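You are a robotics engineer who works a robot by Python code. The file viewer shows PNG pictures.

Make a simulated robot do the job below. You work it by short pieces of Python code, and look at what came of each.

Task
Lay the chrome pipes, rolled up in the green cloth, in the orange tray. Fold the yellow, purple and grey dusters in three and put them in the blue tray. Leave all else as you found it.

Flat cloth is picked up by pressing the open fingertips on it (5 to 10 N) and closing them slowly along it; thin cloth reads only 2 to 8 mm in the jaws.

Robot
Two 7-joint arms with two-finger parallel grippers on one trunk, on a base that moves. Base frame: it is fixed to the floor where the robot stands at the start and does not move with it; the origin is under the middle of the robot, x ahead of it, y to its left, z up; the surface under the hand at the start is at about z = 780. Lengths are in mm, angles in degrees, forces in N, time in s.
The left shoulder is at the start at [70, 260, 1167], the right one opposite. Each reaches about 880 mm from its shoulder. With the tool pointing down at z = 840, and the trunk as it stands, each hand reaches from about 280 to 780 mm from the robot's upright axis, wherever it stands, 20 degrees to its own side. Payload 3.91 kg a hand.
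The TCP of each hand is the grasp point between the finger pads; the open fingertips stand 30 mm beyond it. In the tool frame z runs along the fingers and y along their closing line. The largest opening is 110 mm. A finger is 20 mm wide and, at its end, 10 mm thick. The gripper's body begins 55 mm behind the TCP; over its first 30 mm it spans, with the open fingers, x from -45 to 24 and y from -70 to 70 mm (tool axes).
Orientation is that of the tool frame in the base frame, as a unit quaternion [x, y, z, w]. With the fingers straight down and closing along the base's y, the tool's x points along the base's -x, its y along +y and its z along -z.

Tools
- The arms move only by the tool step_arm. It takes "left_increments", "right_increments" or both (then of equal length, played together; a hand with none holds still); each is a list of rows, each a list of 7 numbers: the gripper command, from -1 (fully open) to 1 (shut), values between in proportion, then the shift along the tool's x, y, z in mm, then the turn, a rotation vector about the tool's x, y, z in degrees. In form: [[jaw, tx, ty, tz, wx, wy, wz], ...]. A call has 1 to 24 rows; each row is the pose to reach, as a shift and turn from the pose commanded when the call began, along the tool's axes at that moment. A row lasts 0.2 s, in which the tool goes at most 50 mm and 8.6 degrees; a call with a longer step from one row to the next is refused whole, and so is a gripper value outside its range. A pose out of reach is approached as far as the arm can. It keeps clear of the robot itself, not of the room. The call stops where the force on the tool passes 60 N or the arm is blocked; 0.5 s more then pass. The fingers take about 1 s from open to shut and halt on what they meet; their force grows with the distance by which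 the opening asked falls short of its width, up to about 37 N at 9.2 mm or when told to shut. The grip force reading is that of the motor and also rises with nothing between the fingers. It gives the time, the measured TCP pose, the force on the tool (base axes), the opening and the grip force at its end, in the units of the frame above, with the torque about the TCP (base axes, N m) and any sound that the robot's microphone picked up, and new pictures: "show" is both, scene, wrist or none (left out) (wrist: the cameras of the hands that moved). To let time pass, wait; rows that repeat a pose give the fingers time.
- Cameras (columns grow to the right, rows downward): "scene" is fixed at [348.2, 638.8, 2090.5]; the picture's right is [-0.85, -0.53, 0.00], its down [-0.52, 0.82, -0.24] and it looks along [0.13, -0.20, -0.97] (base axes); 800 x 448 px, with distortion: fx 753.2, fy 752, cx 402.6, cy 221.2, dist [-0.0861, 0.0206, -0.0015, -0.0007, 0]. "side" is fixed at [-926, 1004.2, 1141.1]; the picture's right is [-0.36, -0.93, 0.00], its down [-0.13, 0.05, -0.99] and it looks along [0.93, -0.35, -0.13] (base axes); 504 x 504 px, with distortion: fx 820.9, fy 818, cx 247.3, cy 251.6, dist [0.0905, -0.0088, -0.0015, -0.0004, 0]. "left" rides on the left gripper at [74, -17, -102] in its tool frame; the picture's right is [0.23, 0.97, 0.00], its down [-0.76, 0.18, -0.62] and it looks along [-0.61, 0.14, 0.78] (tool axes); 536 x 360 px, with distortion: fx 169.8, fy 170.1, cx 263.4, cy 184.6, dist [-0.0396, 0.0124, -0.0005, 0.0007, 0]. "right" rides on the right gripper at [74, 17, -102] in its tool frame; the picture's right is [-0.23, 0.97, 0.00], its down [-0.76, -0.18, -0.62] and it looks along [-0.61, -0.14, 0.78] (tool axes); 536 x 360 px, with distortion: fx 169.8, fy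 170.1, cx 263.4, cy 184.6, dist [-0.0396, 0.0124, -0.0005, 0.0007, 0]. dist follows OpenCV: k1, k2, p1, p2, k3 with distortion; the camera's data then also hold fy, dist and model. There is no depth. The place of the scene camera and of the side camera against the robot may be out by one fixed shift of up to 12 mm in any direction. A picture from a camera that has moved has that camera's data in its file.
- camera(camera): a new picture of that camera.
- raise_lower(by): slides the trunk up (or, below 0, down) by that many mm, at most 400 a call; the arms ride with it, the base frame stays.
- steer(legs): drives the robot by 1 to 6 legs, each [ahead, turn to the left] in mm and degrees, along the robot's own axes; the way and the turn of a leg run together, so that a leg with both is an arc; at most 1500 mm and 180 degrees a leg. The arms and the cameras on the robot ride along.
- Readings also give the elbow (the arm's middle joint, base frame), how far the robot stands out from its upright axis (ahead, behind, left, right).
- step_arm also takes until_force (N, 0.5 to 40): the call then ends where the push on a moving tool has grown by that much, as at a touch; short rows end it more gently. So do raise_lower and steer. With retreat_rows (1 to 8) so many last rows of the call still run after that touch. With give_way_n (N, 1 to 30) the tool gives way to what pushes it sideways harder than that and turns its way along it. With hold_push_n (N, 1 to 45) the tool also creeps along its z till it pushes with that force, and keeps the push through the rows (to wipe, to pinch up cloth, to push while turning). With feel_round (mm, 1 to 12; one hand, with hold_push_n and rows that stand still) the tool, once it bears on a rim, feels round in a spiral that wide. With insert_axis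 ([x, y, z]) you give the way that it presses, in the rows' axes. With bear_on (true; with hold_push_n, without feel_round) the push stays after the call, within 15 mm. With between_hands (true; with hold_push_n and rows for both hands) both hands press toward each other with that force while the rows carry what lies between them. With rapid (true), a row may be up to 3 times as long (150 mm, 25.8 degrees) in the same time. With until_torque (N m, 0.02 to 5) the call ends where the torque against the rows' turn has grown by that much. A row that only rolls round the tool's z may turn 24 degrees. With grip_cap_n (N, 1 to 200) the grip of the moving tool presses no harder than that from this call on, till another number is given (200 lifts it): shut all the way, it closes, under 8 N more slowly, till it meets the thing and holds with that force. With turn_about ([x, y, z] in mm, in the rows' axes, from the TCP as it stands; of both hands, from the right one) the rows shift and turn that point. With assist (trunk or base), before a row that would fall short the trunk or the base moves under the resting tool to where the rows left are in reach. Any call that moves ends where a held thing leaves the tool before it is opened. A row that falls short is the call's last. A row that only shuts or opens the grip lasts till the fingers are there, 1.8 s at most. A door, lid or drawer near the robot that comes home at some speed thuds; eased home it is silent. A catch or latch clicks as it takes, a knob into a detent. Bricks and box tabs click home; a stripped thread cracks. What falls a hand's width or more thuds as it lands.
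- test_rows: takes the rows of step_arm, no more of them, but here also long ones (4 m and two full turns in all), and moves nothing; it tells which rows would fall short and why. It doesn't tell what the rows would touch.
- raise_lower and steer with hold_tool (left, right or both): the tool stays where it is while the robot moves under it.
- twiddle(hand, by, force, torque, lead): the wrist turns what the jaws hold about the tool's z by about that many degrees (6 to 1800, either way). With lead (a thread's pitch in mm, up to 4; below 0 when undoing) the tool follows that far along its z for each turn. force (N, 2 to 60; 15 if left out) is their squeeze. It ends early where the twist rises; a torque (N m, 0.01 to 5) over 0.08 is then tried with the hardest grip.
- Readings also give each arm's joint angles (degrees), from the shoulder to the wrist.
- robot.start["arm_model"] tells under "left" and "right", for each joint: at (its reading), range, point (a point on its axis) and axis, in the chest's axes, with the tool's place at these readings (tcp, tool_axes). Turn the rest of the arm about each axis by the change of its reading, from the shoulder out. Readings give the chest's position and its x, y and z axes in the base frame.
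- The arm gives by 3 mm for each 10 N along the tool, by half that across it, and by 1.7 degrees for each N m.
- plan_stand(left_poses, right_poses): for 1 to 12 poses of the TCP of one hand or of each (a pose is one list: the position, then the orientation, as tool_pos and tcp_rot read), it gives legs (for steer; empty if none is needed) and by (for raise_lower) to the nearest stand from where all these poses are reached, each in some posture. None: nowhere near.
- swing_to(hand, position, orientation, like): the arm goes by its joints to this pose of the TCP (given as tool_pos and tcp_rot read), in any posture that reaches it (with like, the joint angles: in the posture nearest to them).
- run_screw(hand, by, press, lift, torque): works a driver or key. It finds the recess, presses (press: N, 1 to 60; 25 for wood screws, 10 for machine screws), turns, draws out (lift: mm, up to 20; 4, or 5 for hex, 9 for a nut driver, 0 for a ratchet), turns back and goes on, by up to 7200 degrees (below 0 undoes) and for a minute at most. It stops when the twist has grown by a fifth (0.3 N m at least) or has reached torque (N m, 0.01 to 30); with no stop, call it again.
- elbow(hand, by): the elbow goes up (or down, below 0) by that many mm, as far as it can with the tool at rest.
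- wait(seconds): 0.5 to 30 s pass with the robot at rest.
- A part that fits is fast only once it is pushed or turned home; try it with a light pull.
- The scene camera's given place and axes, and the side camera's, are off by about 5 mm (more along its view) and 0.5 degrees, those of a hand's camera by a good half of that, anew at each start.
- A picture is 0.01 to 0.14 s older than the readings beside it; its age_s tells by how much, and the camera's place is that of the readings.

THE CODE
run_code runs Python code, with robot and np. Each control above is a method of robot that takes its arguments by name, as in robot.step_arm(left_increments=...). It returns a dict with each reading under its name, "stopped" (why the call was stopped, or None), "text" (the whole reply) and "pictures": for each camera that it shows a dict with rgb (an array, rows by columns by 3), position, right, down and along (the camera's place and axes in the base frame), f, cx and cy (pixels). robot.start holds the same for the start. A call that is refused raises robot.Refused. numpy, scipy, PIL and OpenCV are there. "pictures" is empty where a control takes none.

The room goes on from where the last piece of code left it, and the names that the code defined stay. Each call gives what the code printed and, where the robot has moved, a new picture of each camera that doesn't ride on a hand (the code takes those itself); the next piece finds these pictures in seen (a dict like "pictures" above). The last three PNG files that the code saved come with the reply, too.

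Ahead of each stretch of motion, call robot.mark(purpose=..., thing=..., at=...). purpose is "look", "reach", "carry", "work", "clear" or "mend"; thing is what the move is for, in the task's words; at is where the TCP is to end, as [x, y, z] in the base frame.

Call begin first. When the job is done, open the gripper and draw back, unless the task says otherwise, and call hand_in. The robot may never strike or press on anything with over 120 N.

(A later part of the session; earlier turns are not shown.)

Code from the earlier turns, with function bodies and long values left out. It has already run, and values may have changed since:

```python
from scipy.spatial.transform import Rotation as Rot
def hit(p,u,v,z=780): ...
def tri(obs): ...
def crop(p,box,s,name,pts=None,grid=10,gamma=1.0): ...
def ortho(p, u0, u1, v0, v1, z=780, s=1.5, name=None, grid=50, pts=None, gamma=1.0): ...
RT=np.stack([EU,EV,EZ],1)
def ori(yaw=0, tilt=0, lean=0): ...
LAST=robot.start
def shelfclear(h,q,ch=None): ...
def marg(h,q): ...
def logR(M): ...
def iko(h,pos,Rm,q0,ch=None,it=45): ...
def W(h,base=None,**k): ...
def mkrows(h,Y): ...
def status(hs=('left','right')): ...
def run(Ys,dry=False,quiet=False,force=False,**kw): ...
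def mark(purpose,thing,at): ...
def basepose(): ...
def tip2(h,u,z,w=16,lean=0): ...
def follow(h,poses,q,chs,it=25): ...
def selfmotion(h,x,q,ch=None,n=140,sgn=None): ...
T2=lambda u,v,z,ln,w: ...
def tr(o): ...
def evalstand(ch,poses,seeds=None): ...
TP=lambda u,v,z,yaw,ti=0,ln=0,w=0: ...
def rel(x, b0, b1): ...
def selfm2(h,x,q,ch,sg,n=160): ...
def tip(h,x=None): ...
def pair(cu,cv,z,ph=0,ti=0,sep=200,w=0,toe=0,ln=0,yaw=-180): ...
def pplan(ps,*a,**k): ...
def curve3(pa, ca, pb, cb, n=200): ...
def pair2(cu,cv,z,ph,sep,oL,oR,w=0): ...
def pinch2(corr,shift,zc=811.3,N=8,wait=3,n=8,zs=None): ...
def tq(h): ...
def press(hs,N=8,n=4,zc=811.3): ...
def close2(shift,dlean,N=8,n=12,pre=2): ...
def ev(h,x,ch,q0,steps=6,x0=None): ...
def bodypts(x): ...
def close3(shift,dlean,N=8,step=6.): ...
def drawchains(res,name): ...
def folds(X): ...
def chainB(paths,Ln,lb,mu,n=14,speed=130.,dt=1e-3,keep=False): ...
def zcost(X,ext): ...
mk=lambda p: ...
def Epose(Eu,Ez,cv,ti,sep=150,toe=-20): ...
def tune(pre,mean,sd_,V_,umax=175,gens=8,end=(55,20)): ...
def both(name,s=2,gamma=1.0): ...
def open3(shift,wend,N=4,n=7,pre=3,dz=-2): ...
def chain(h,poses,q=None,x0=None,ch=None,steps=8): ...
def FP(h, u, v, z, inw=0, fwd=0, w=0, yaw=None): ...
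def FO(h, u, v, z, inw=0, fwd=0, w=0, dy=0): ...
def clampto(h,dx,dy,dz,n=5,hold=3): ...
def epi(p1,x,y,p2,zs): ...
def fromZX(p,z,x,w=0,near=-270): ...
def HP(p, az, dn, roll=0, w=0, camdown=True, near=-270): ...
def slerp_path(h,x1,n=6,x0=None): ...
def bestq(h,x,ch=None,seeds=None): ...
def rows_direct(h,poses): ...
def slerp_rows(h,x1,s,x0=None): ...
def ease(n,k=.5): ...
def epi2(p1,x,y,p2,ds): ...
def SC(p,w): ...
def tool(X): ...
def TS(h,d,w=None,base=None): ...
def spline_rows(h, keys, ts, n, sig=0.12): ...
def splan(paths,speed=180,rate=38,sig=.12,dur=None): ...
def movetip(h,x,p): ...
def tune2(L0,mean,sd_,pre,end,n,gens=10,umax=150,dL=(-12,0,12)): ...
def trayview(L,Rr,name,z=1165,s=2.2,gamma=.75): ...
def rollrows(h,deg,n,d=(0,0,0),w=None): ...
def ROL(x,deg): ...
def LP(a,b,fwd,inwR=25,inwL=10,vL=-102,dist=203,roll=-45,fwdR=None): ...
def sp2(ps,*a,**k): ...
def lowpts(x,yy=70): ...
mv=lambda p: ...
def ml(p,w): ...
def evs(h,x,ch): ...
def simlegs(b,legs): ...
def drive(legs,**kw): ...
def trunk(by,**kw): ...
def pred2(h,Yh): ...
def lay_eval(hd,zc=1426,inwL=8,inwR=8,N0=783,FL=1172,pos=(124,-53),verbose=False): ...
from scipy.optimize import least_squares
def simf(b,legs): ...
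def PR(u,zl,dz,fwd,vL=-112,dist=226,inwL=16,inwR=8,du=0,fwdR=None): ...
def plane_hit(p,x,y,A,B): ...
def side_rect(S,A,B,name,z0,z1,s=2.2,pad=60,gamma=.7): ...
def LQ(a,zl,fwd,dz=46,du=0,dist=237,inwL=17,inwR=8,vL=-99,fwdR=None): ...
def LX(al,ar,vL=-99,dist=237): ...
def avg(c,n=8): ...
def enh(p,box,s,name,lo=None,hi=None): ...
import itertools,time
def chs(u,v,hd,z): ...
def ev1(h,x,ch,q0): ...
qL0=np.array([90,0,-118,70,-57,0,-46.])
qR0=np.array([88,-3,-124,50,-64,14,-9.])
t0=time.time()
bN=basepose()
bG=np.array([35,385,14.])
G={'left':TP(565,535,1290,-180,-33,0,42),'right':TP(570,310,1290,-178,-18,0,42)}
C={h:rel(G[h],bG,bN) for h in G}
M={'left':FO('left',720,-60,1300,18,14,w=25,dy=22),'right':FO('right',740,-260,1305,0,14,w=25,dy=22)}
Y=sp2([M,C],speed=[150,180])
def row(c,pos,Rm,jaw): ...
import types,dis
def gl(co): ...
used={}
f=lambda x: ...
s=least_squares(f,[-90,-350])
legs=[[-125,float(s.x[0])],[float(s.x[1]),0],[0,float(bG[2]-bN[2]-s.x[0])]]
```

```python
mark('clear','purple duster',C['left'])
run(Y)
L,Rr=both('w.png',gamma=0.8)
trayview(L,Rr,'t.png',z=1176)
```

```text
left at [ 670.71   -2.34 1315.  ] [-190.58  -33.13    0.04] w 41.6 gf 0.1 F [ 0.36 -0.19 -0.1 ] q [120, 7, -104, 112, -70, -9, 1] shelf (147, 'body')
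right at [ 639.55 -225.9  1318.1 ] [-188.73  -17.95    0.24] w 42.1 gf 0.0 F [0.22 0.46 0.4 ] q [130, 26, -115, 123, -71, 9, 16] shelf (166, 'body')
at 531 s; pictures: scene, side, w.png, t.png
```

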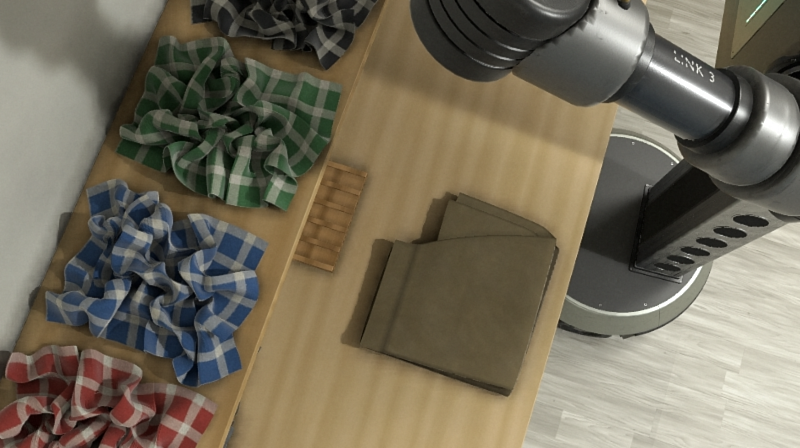

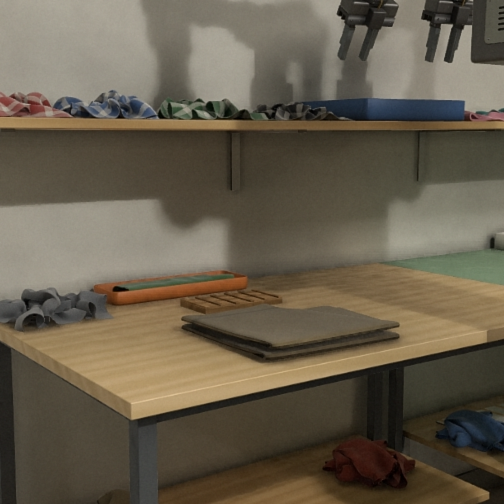

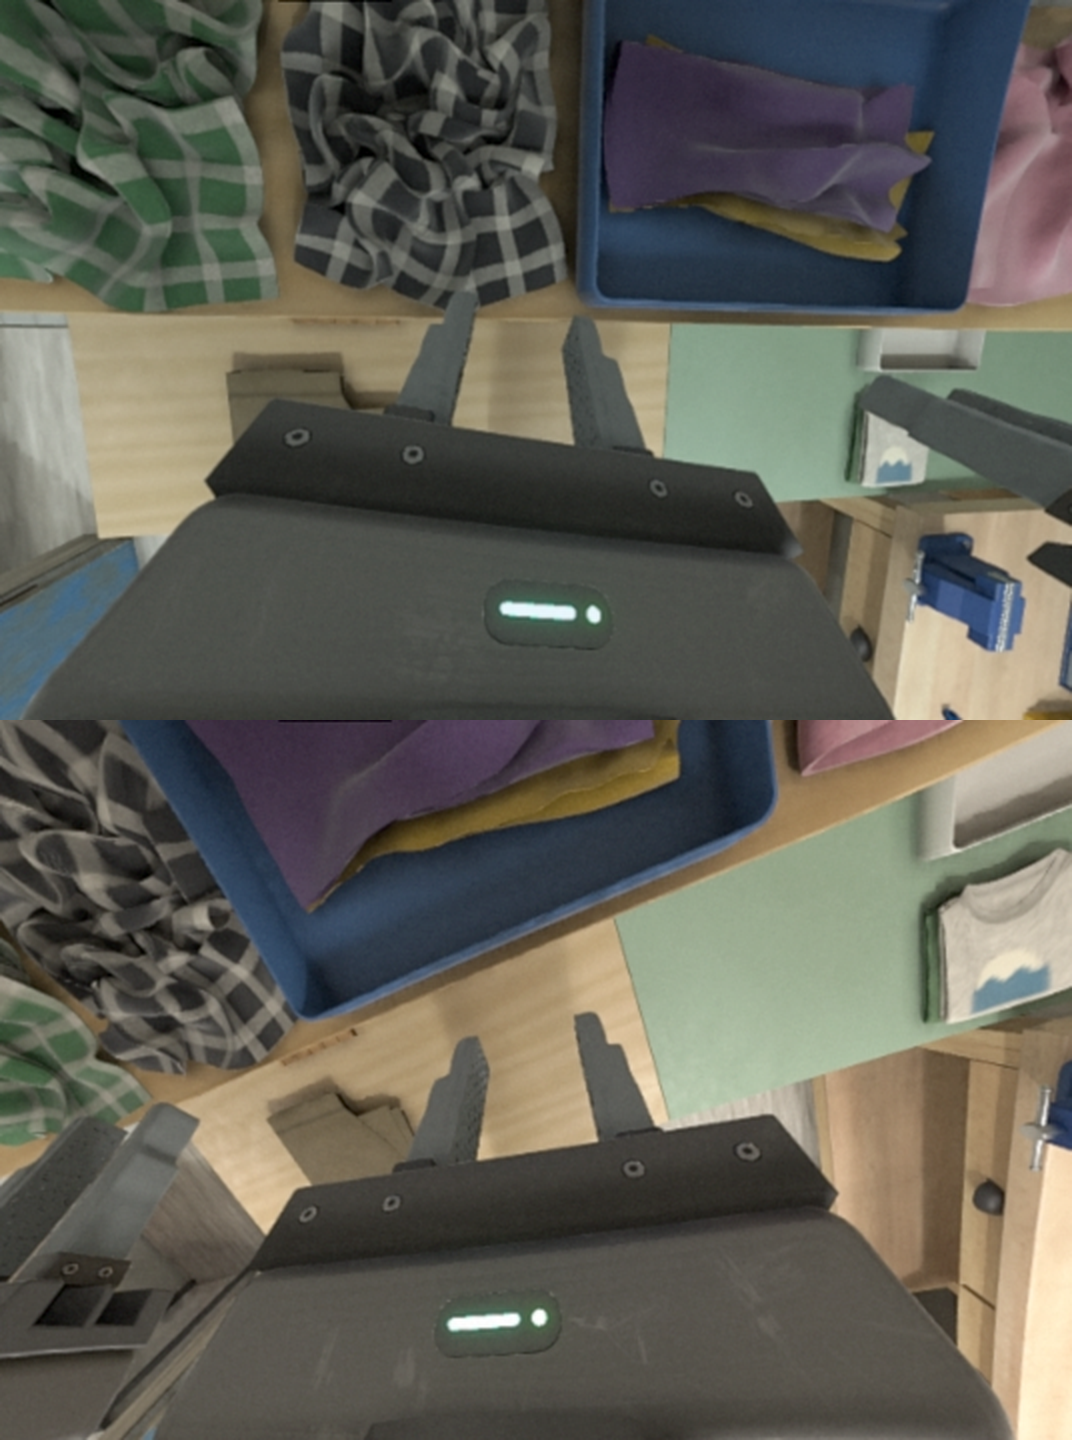

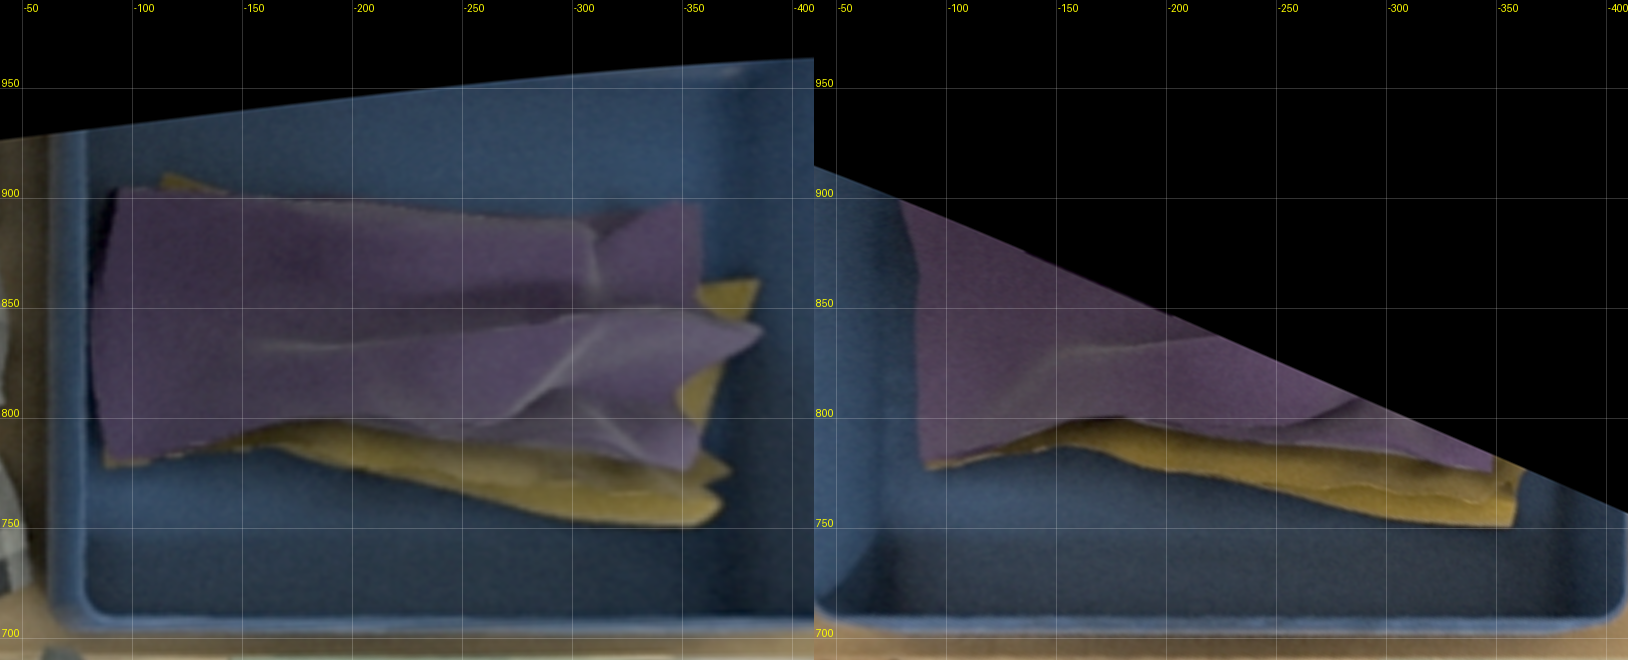

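```python
mark('reach','grey duster',G['left'])
drive(legs)
print(tip('left'),tip('right'));status()
L,Rr=both('w.png',gamma=0.8)
```

```text
t 541.9 base [ 29.  390.7  13.5]
[ 561.83  538.69 1289.77] [ 565.51  312.93 1289.75]
left at [ 545.44  538.76 1314.9 ] [-180.25  -33.11   -0.01] w 41.6 gf 0.0 F [ 0.27 -0.17  0.  ] q [120, 8, -104, 112, -70, -9, 1] shelf (228, 'body')
right at [ 556.31  312.71 1318.3 ] [-178.23  -17.86    0.14] w 42.1 gf 0.0 F [-0.1   0.44  0.5 ] q [130, 26, -115, 123, -71, 9, 16] shelf (216, 'body')
at 542 s; pictures: scene, side, w.png
```

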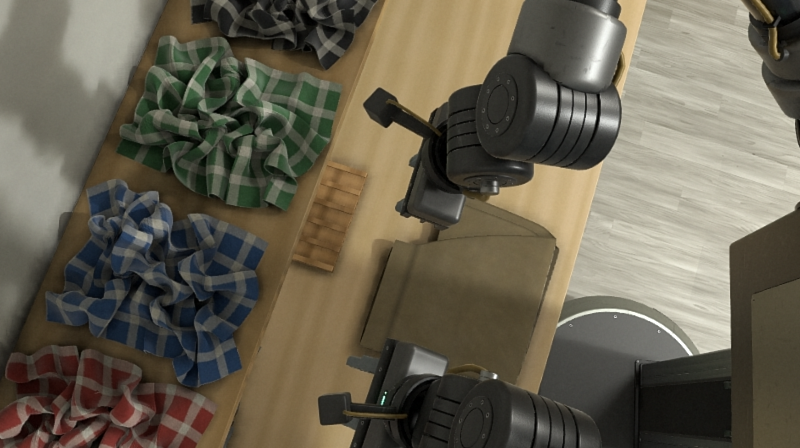

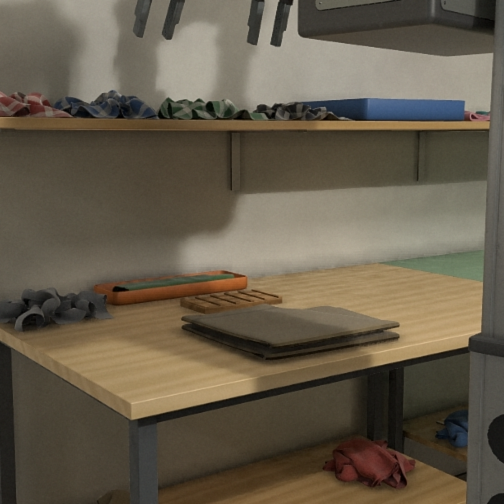

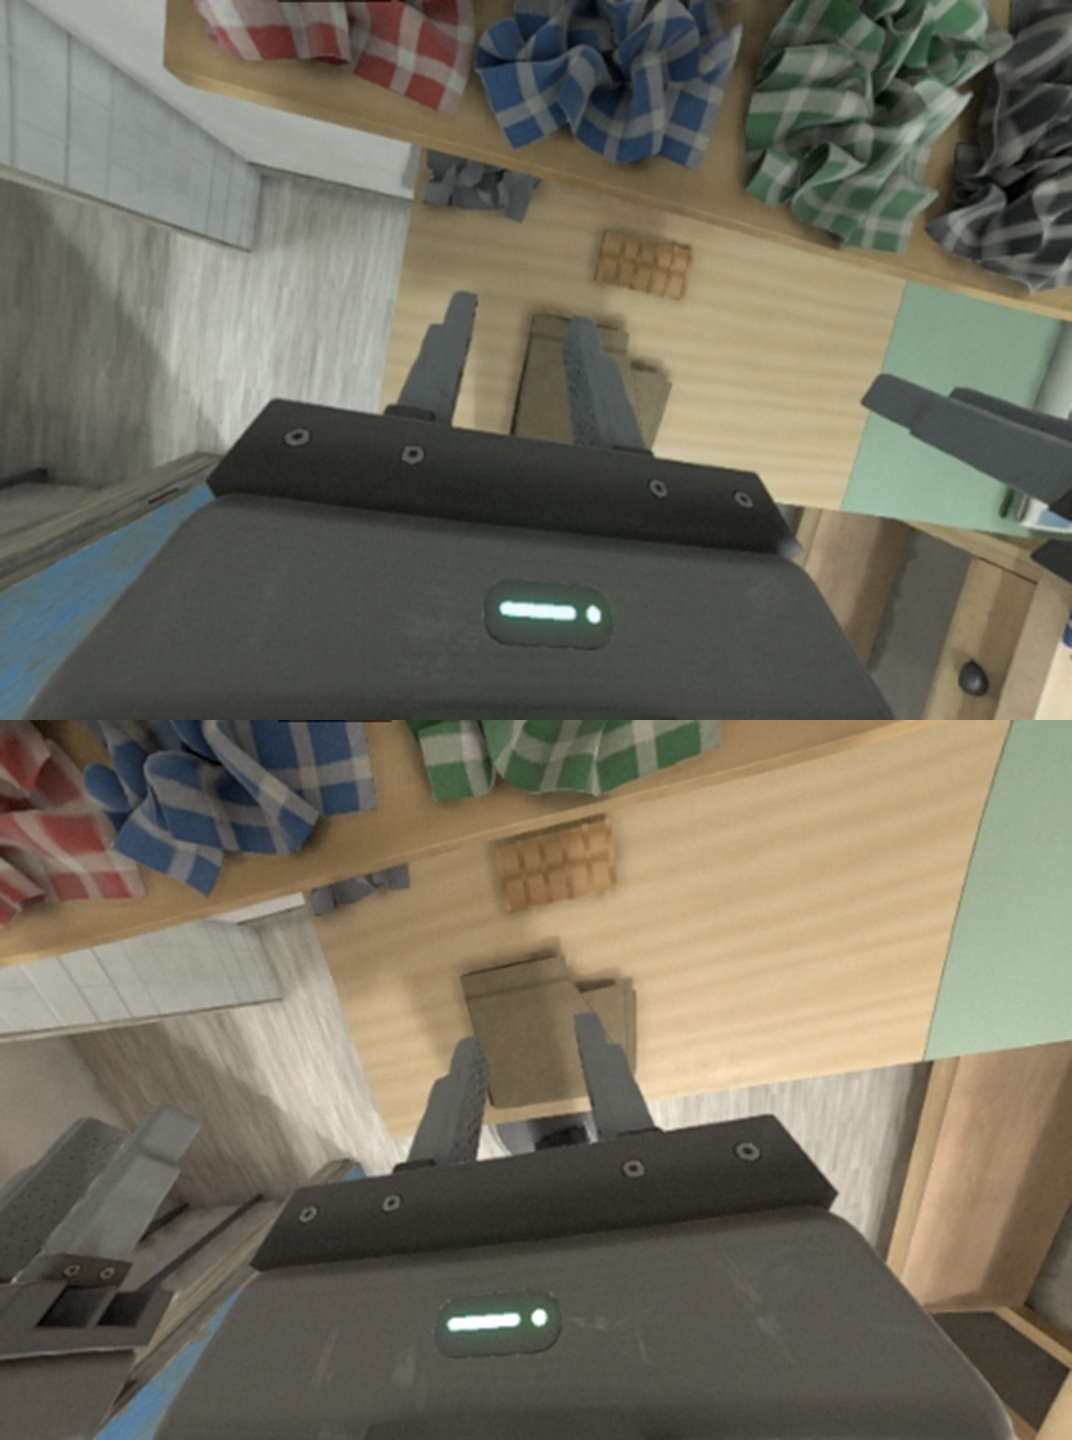

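```python
crop(L,(0,190,140,360),6,'c.png',gamma=.8);crop(Rr,(0,200,200,360),6,'c2.png',gamma=.8)
X,e=tri([(L,104,227.5),(Rr,174,220)]);print(RT.T@X,e)
for px in [(0,305),(104,245),(0,345),(0,270)]: print(px,[(RT.T@hit(L,*px,z)).round() for z in (0,400,780)])
print(LAST['stands out'],[ (RT.T@np.array(LAST[h+'_elbow'])).round() for h in ('left','right') if h+'_elbow' in LAST], [k for k in LAST if 'elb' in k])
```

```text
[-370.75 1861.5  -426.21] [13.0, 13.0]
(0, 305) [array([-870., 2207.,    0.]), array([-475., 1749.,  400.]), array([-101., 1314.,  780.])]
(104, 245) [array([-298., 1551.,   -0.]), array([ -62., 1275.,  400.]), array([ 162., 1012.,  780.])]
(0, 345) [array([-1200.,  2172.,     0.]), array([-714., 1724.,  400.]), array([-252., 1298.,  780.])]
(0, 270) [array([-585., 2231.,    0.]), array([-269., 1766.,  400.]), array([  31., 1325.,  780.])]
[570.0, 280.0, 350.0, 470.0] [array([ 355.,  757., 1608.]), array([ 464.,   85., 1641.])] ['left_elbow', 'right_elbow']
at 542 s; pictures: c.png, c2.png
```

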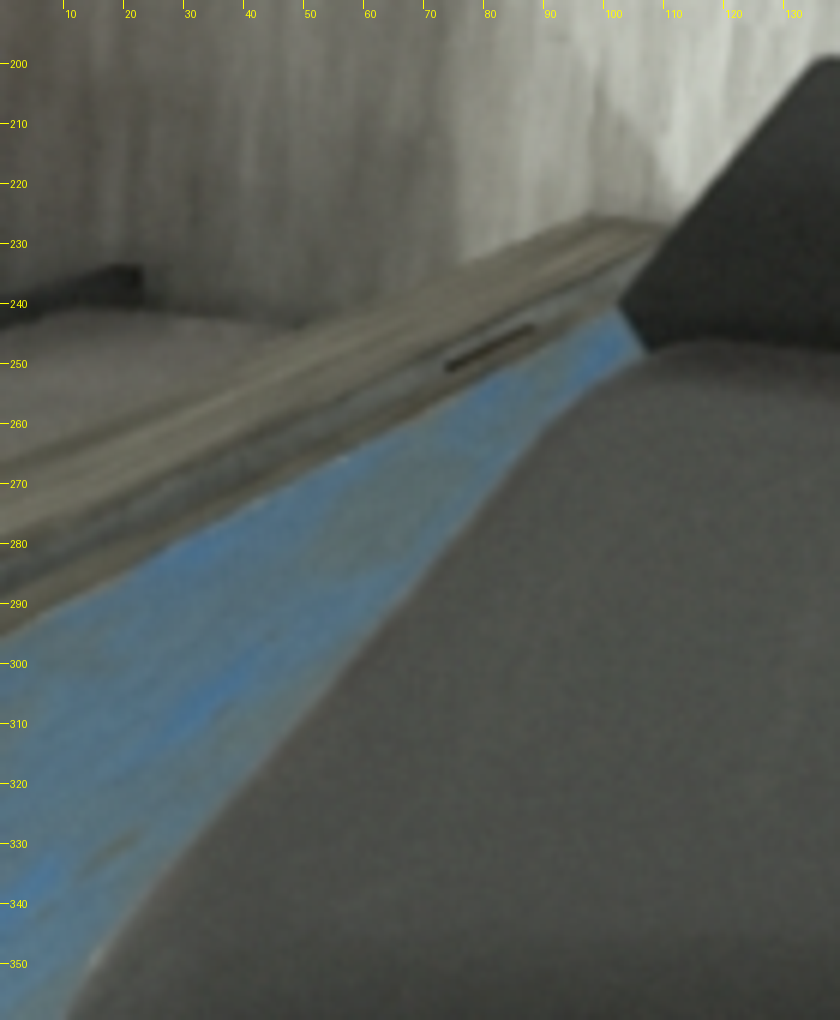

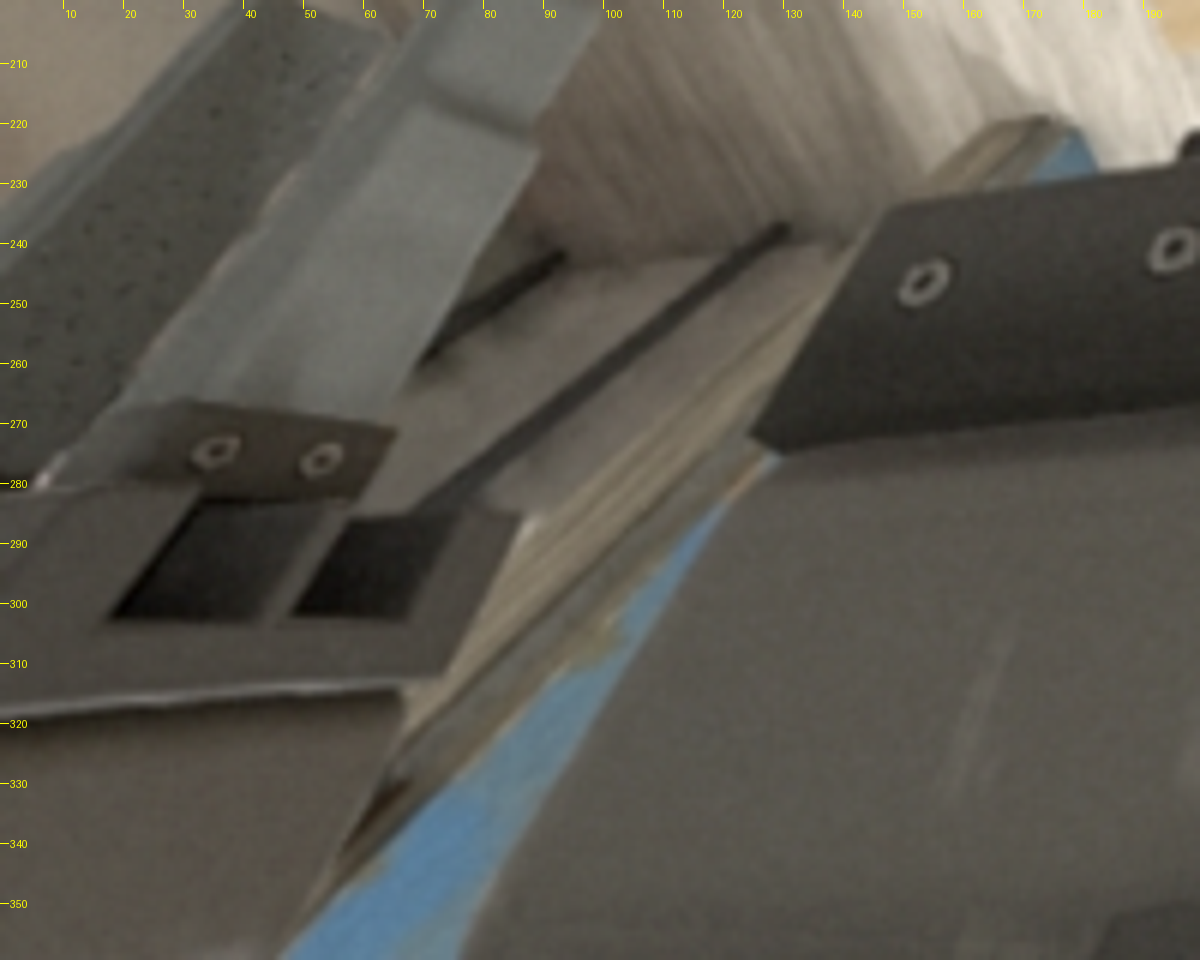

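```python
mark('reach','grey duster',W('left',dz=-290))
trunk(-290)
L,Rr=both('w.png',gamma=0.7)
ortho(L,730,990,460,750,z=790,s=3.5,name='o.png',gamma=.55,grid=20)
```

```text
t 545.8 chest [  30.  390. 1135.]
at 546 s; pictures: scene, side, w.png, o.png
```

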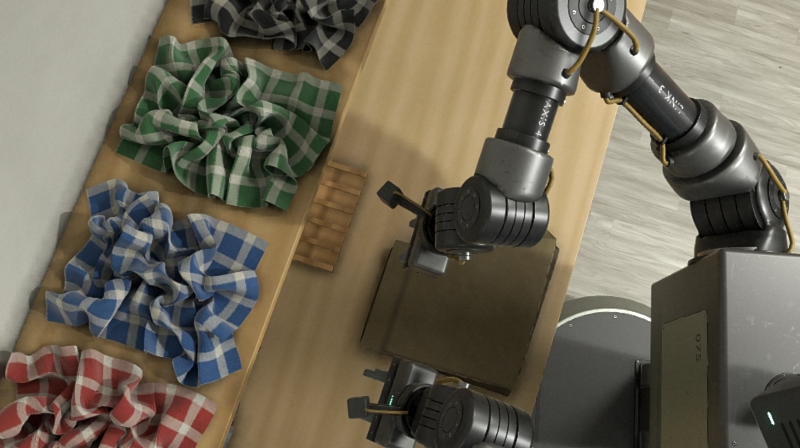

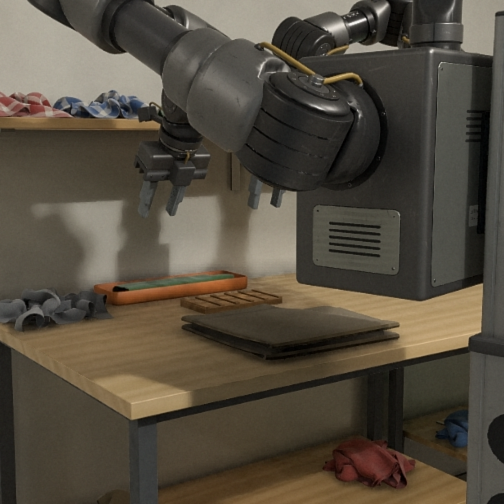

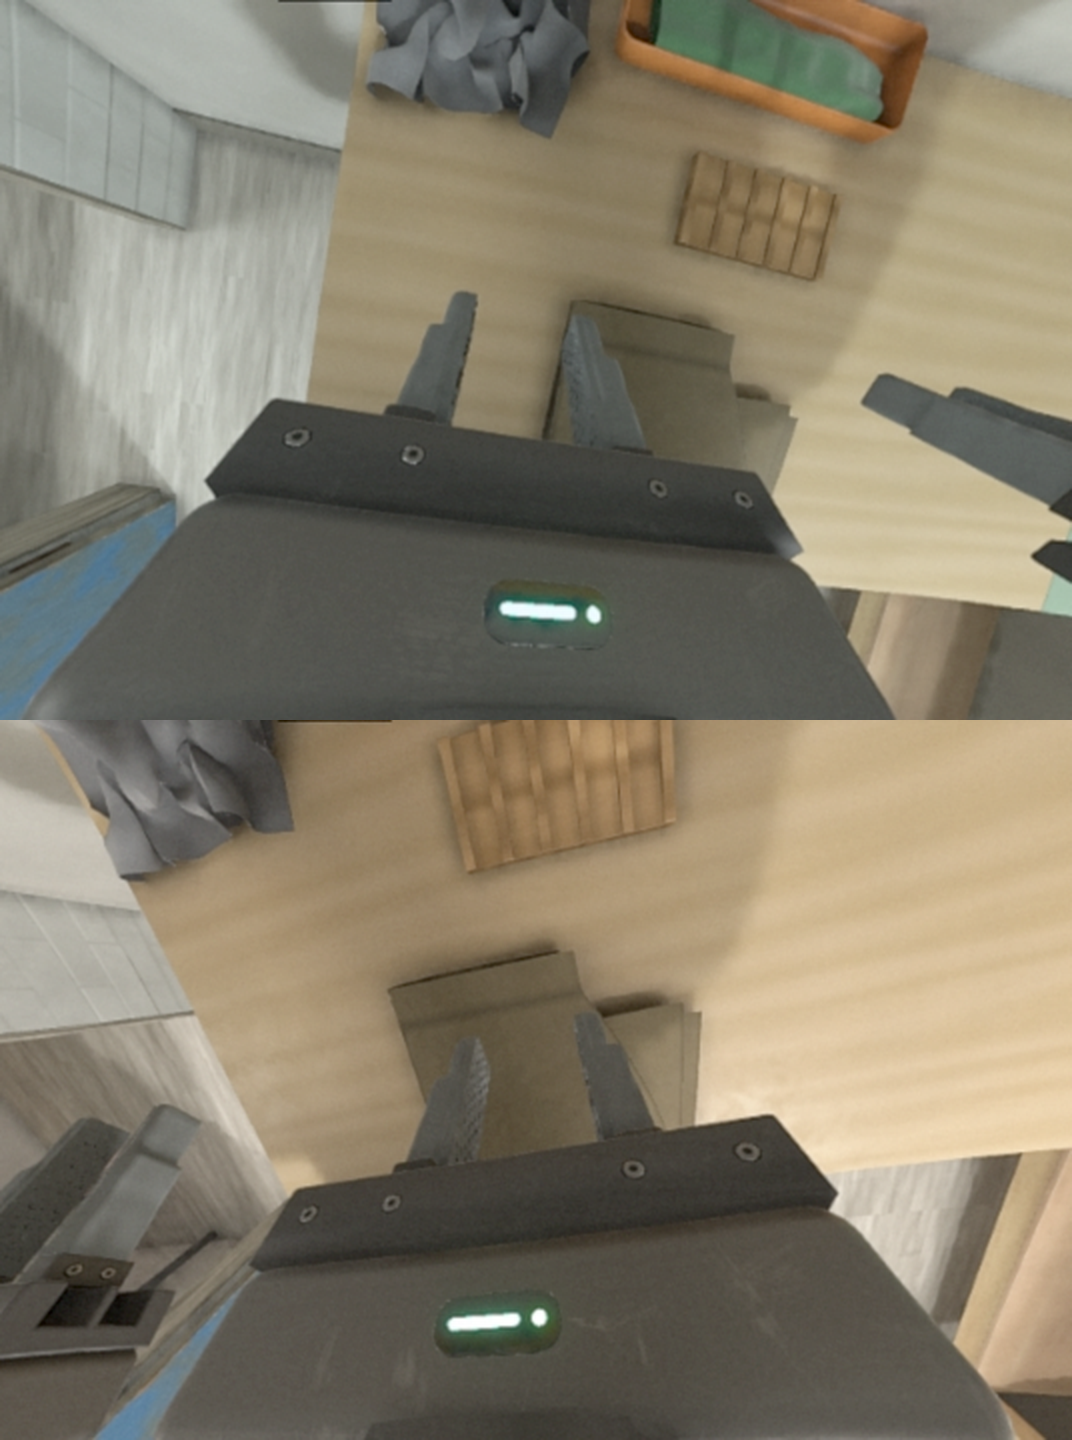

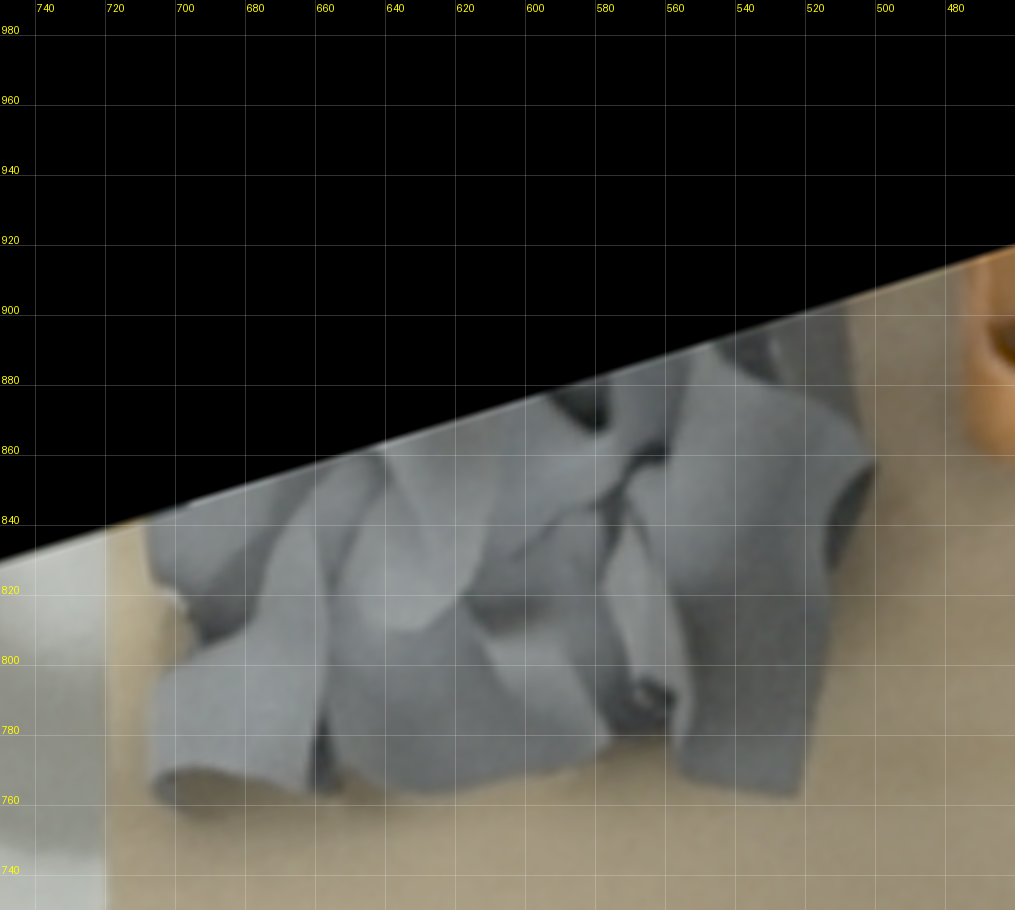

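```python
x1=TP(650,538,890,-182,-34,0,42);x2=TP(755,540,835,-184,-35,0,42)
chain('left',[x1,x2,TP(792,542,785,-186,-35,0,42),TP(792,542,785,-186,-30,0,42)])
Y=splan({'left':[x1,x2]},speed=[200,150])
run(Y,dry=True)
mark('reach','grey duster',x2)
run(Y)
La=avg('left',4)
enh(La,(60,0,400,200),4,'c.png',lo=10,hi=130)
ortho(La,730,930,460,750,z=783,s=4,name='o.png',gamma=.55,grid=20)
```

```text
left [650. 538. 890.] [-182.  -34.    0.] m 27 27 q [106, 4, -113, 92, -57, -18, -18] elb [ 396.  742. 1226.] shelf (129, 'j5')
   left [755. 540. 835.] [-184.  -35.    0.] m 21 21 q [89, -2, -101, 56, -53, -18, -53] elb [ 413.  706. 1120.] shelf (59, 'j5')
   left [792. 542. 785.] [-186.  -35.    0.] m 13 13 q [78, -10, -85, 29, -47, -19, -82] elb [ 409.  653. 1062.] shelf (78, 'j5')
   left [792. 542. 785.] [-186.  -30.    0.] m 10 10 q [67, -13, -31, 26, -32, -55, -136] elb [ 396.  640. 1014.] shelf (109, 'j5')
 predict left 10 rows; shelf (66, 'fore') (60, 'j5') margin 21 end q [  90.   -2. -103.   56.  -52.  -16.  -51.]
  every row is in reach
left at [737.53 541.45 858.8 ] [-183.96  -34.93    0.12] w 41.6 gf 0.1 F [0.24 0.15 0.2 ] q [95, -5, -118, 59, -45, -8, -39] shelf (67, 'j5')
at 548 s; pictures: scene, side, c.png, o.png
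```

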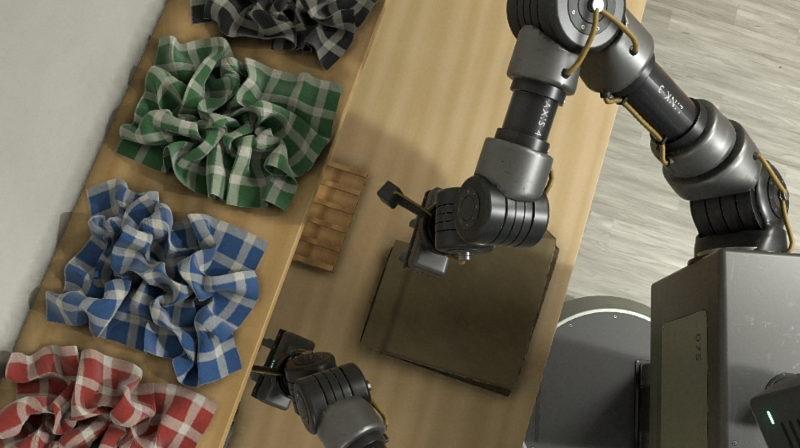

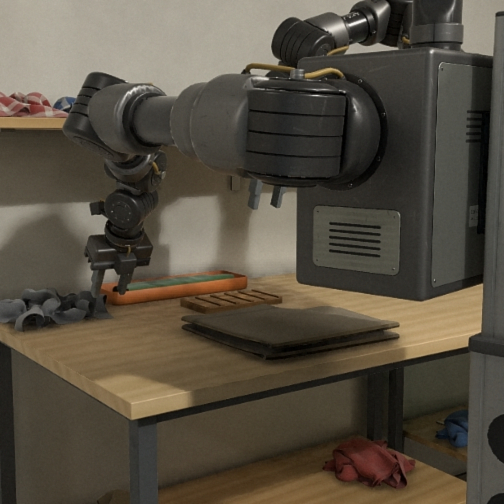

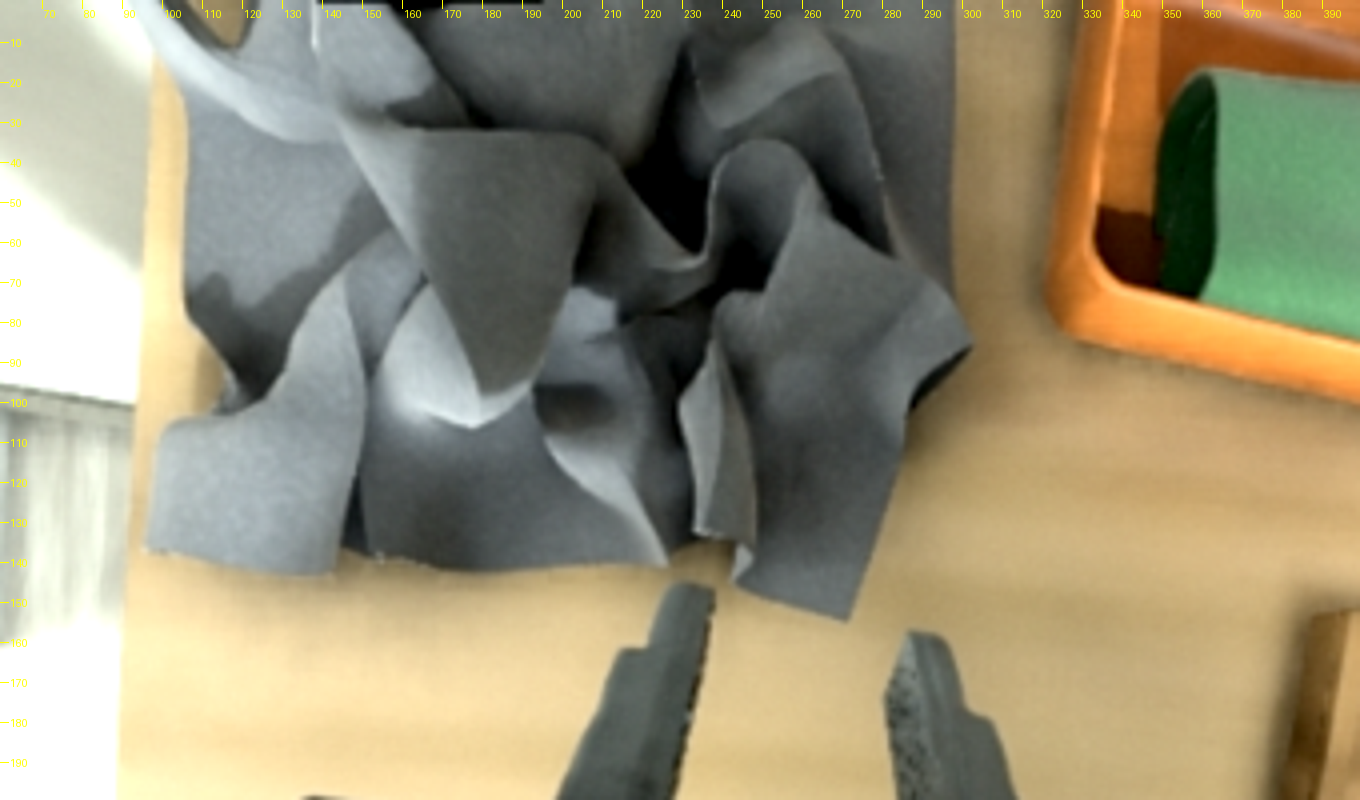

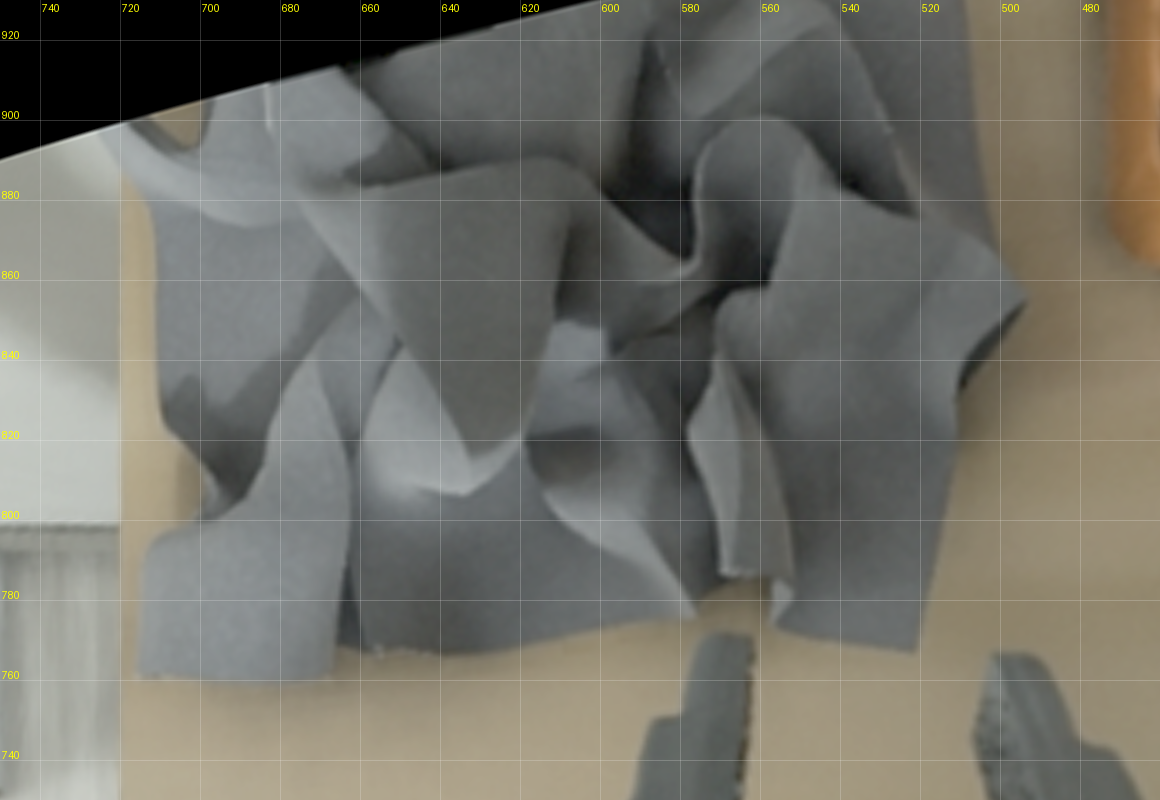

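```python
xg=TP(794,535.7,791,-190,-35,-3,20)
chain('left',[xg])
Y=splan({'left':[TP(781,536,808,-189,-35,-2,20),xg]},speed=[80,45])
run(Y,dry=True)
mark('reach','grey duster',xg)
run(Y)
print(tq('left'))
La=avg('left',4)
enh(La,(170,70,350,200),7,'c.png',lo=10,hi=130)
ortho(La,750,850,490,600,z=783,s=8,name='o.png',gamma=.55,grid=10)
```

```text
left [794. 536. 791.] [-190.  -35.   -3.] m 12 12 q [79, -11, -87, 27, -48, -18, -86] elb [ 410.  644. 1067.] shelf (72, 'j5')
 predict left 7 rows; shelf (66, 'j5') (60, 'fore') margin 11 end q [  82.  -12. -100.   29.  -46.   -9.  -75.]
  every row is in reach
left at [777.09 538.55 814.6 ] [-189.61  -35.17   -2.96] w 20.0 gf 0.1 F [0.34 0.12 0.  ] q [88, -13, -125, 35, -38, 4, -52] shelf (79, 'fore')
(array([-0.02,  0.06,  0.  ]), array([0.3, 0.1, 0. ]))
at 550 s; pictures: scene, side, c.png, o.png
```

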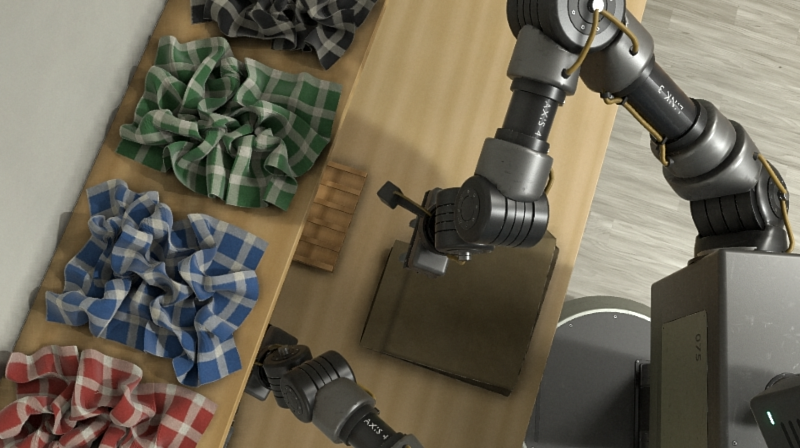

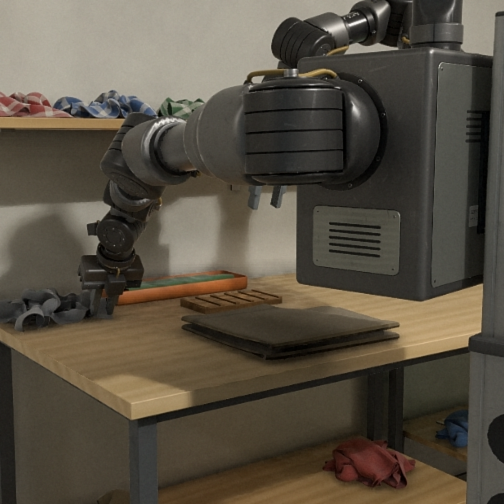

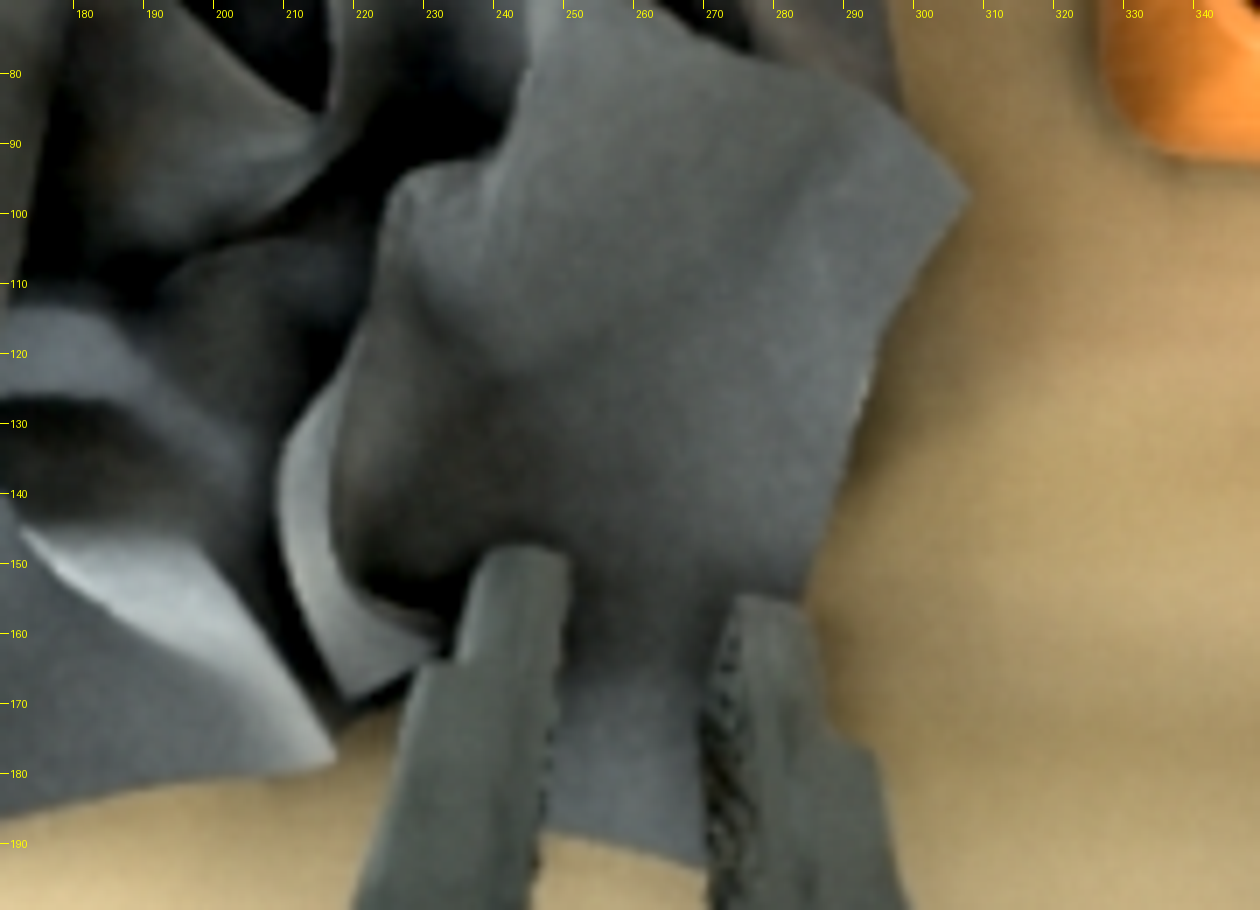

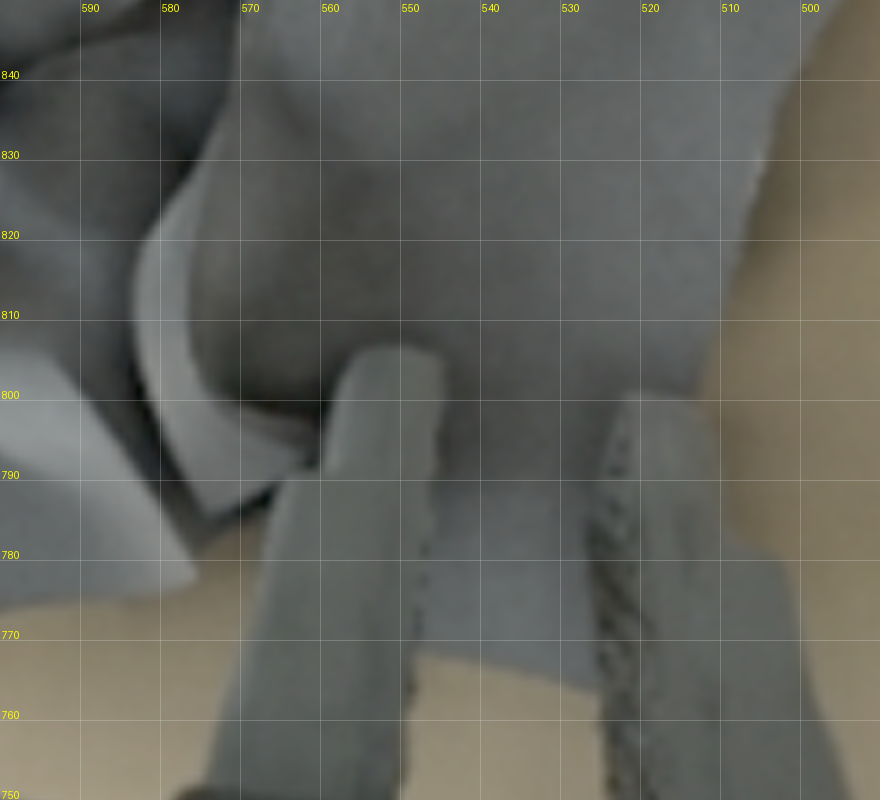

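```python
e_=np.array([0.174,0.985])
def GP(sh,z,ln,w): return TP(794+sh*e_[0],535.7+sh*e_[1],z,-190,-35,ln,w)
Y={'left':np.array([GP(0,787.5,-3,20),GP(0,786.8,-3,20),GP(2,786.8,-3,26),GP(4,786.9,-2.8,32),GP(6,787,-2.5,37),GP(8,787,-2,42),GP(8,786.6,-1,42),GP(8,786.3,0,42)])}
run(Y,hold_push_n=3)
print(tip('left'),tq('left'))
La=avg('left',4)
enh(La,(170,70,350,200),7,'c.png',lo=10,hi=130)
ortho(La,750,850,490,600,z=783,s=8,name='o.png',gamma=.55,grid=10)
```

```text
left at [779.5  547.02 812.  ] [-189.86  -34.96   -0.29] w 42.4 gf 0.4 F [-0.05  0.63  3.2 ] q [87, -12, -124, 34, -36, 6, -53] shelf (81, 'fore')
[796.45 544.2  787.41] (array([0.06, 0.05, 0.  ]), array([-0. ,  0.6,  3.2]))
at 552 s; pictures: scene, side, c.png, o.png
```

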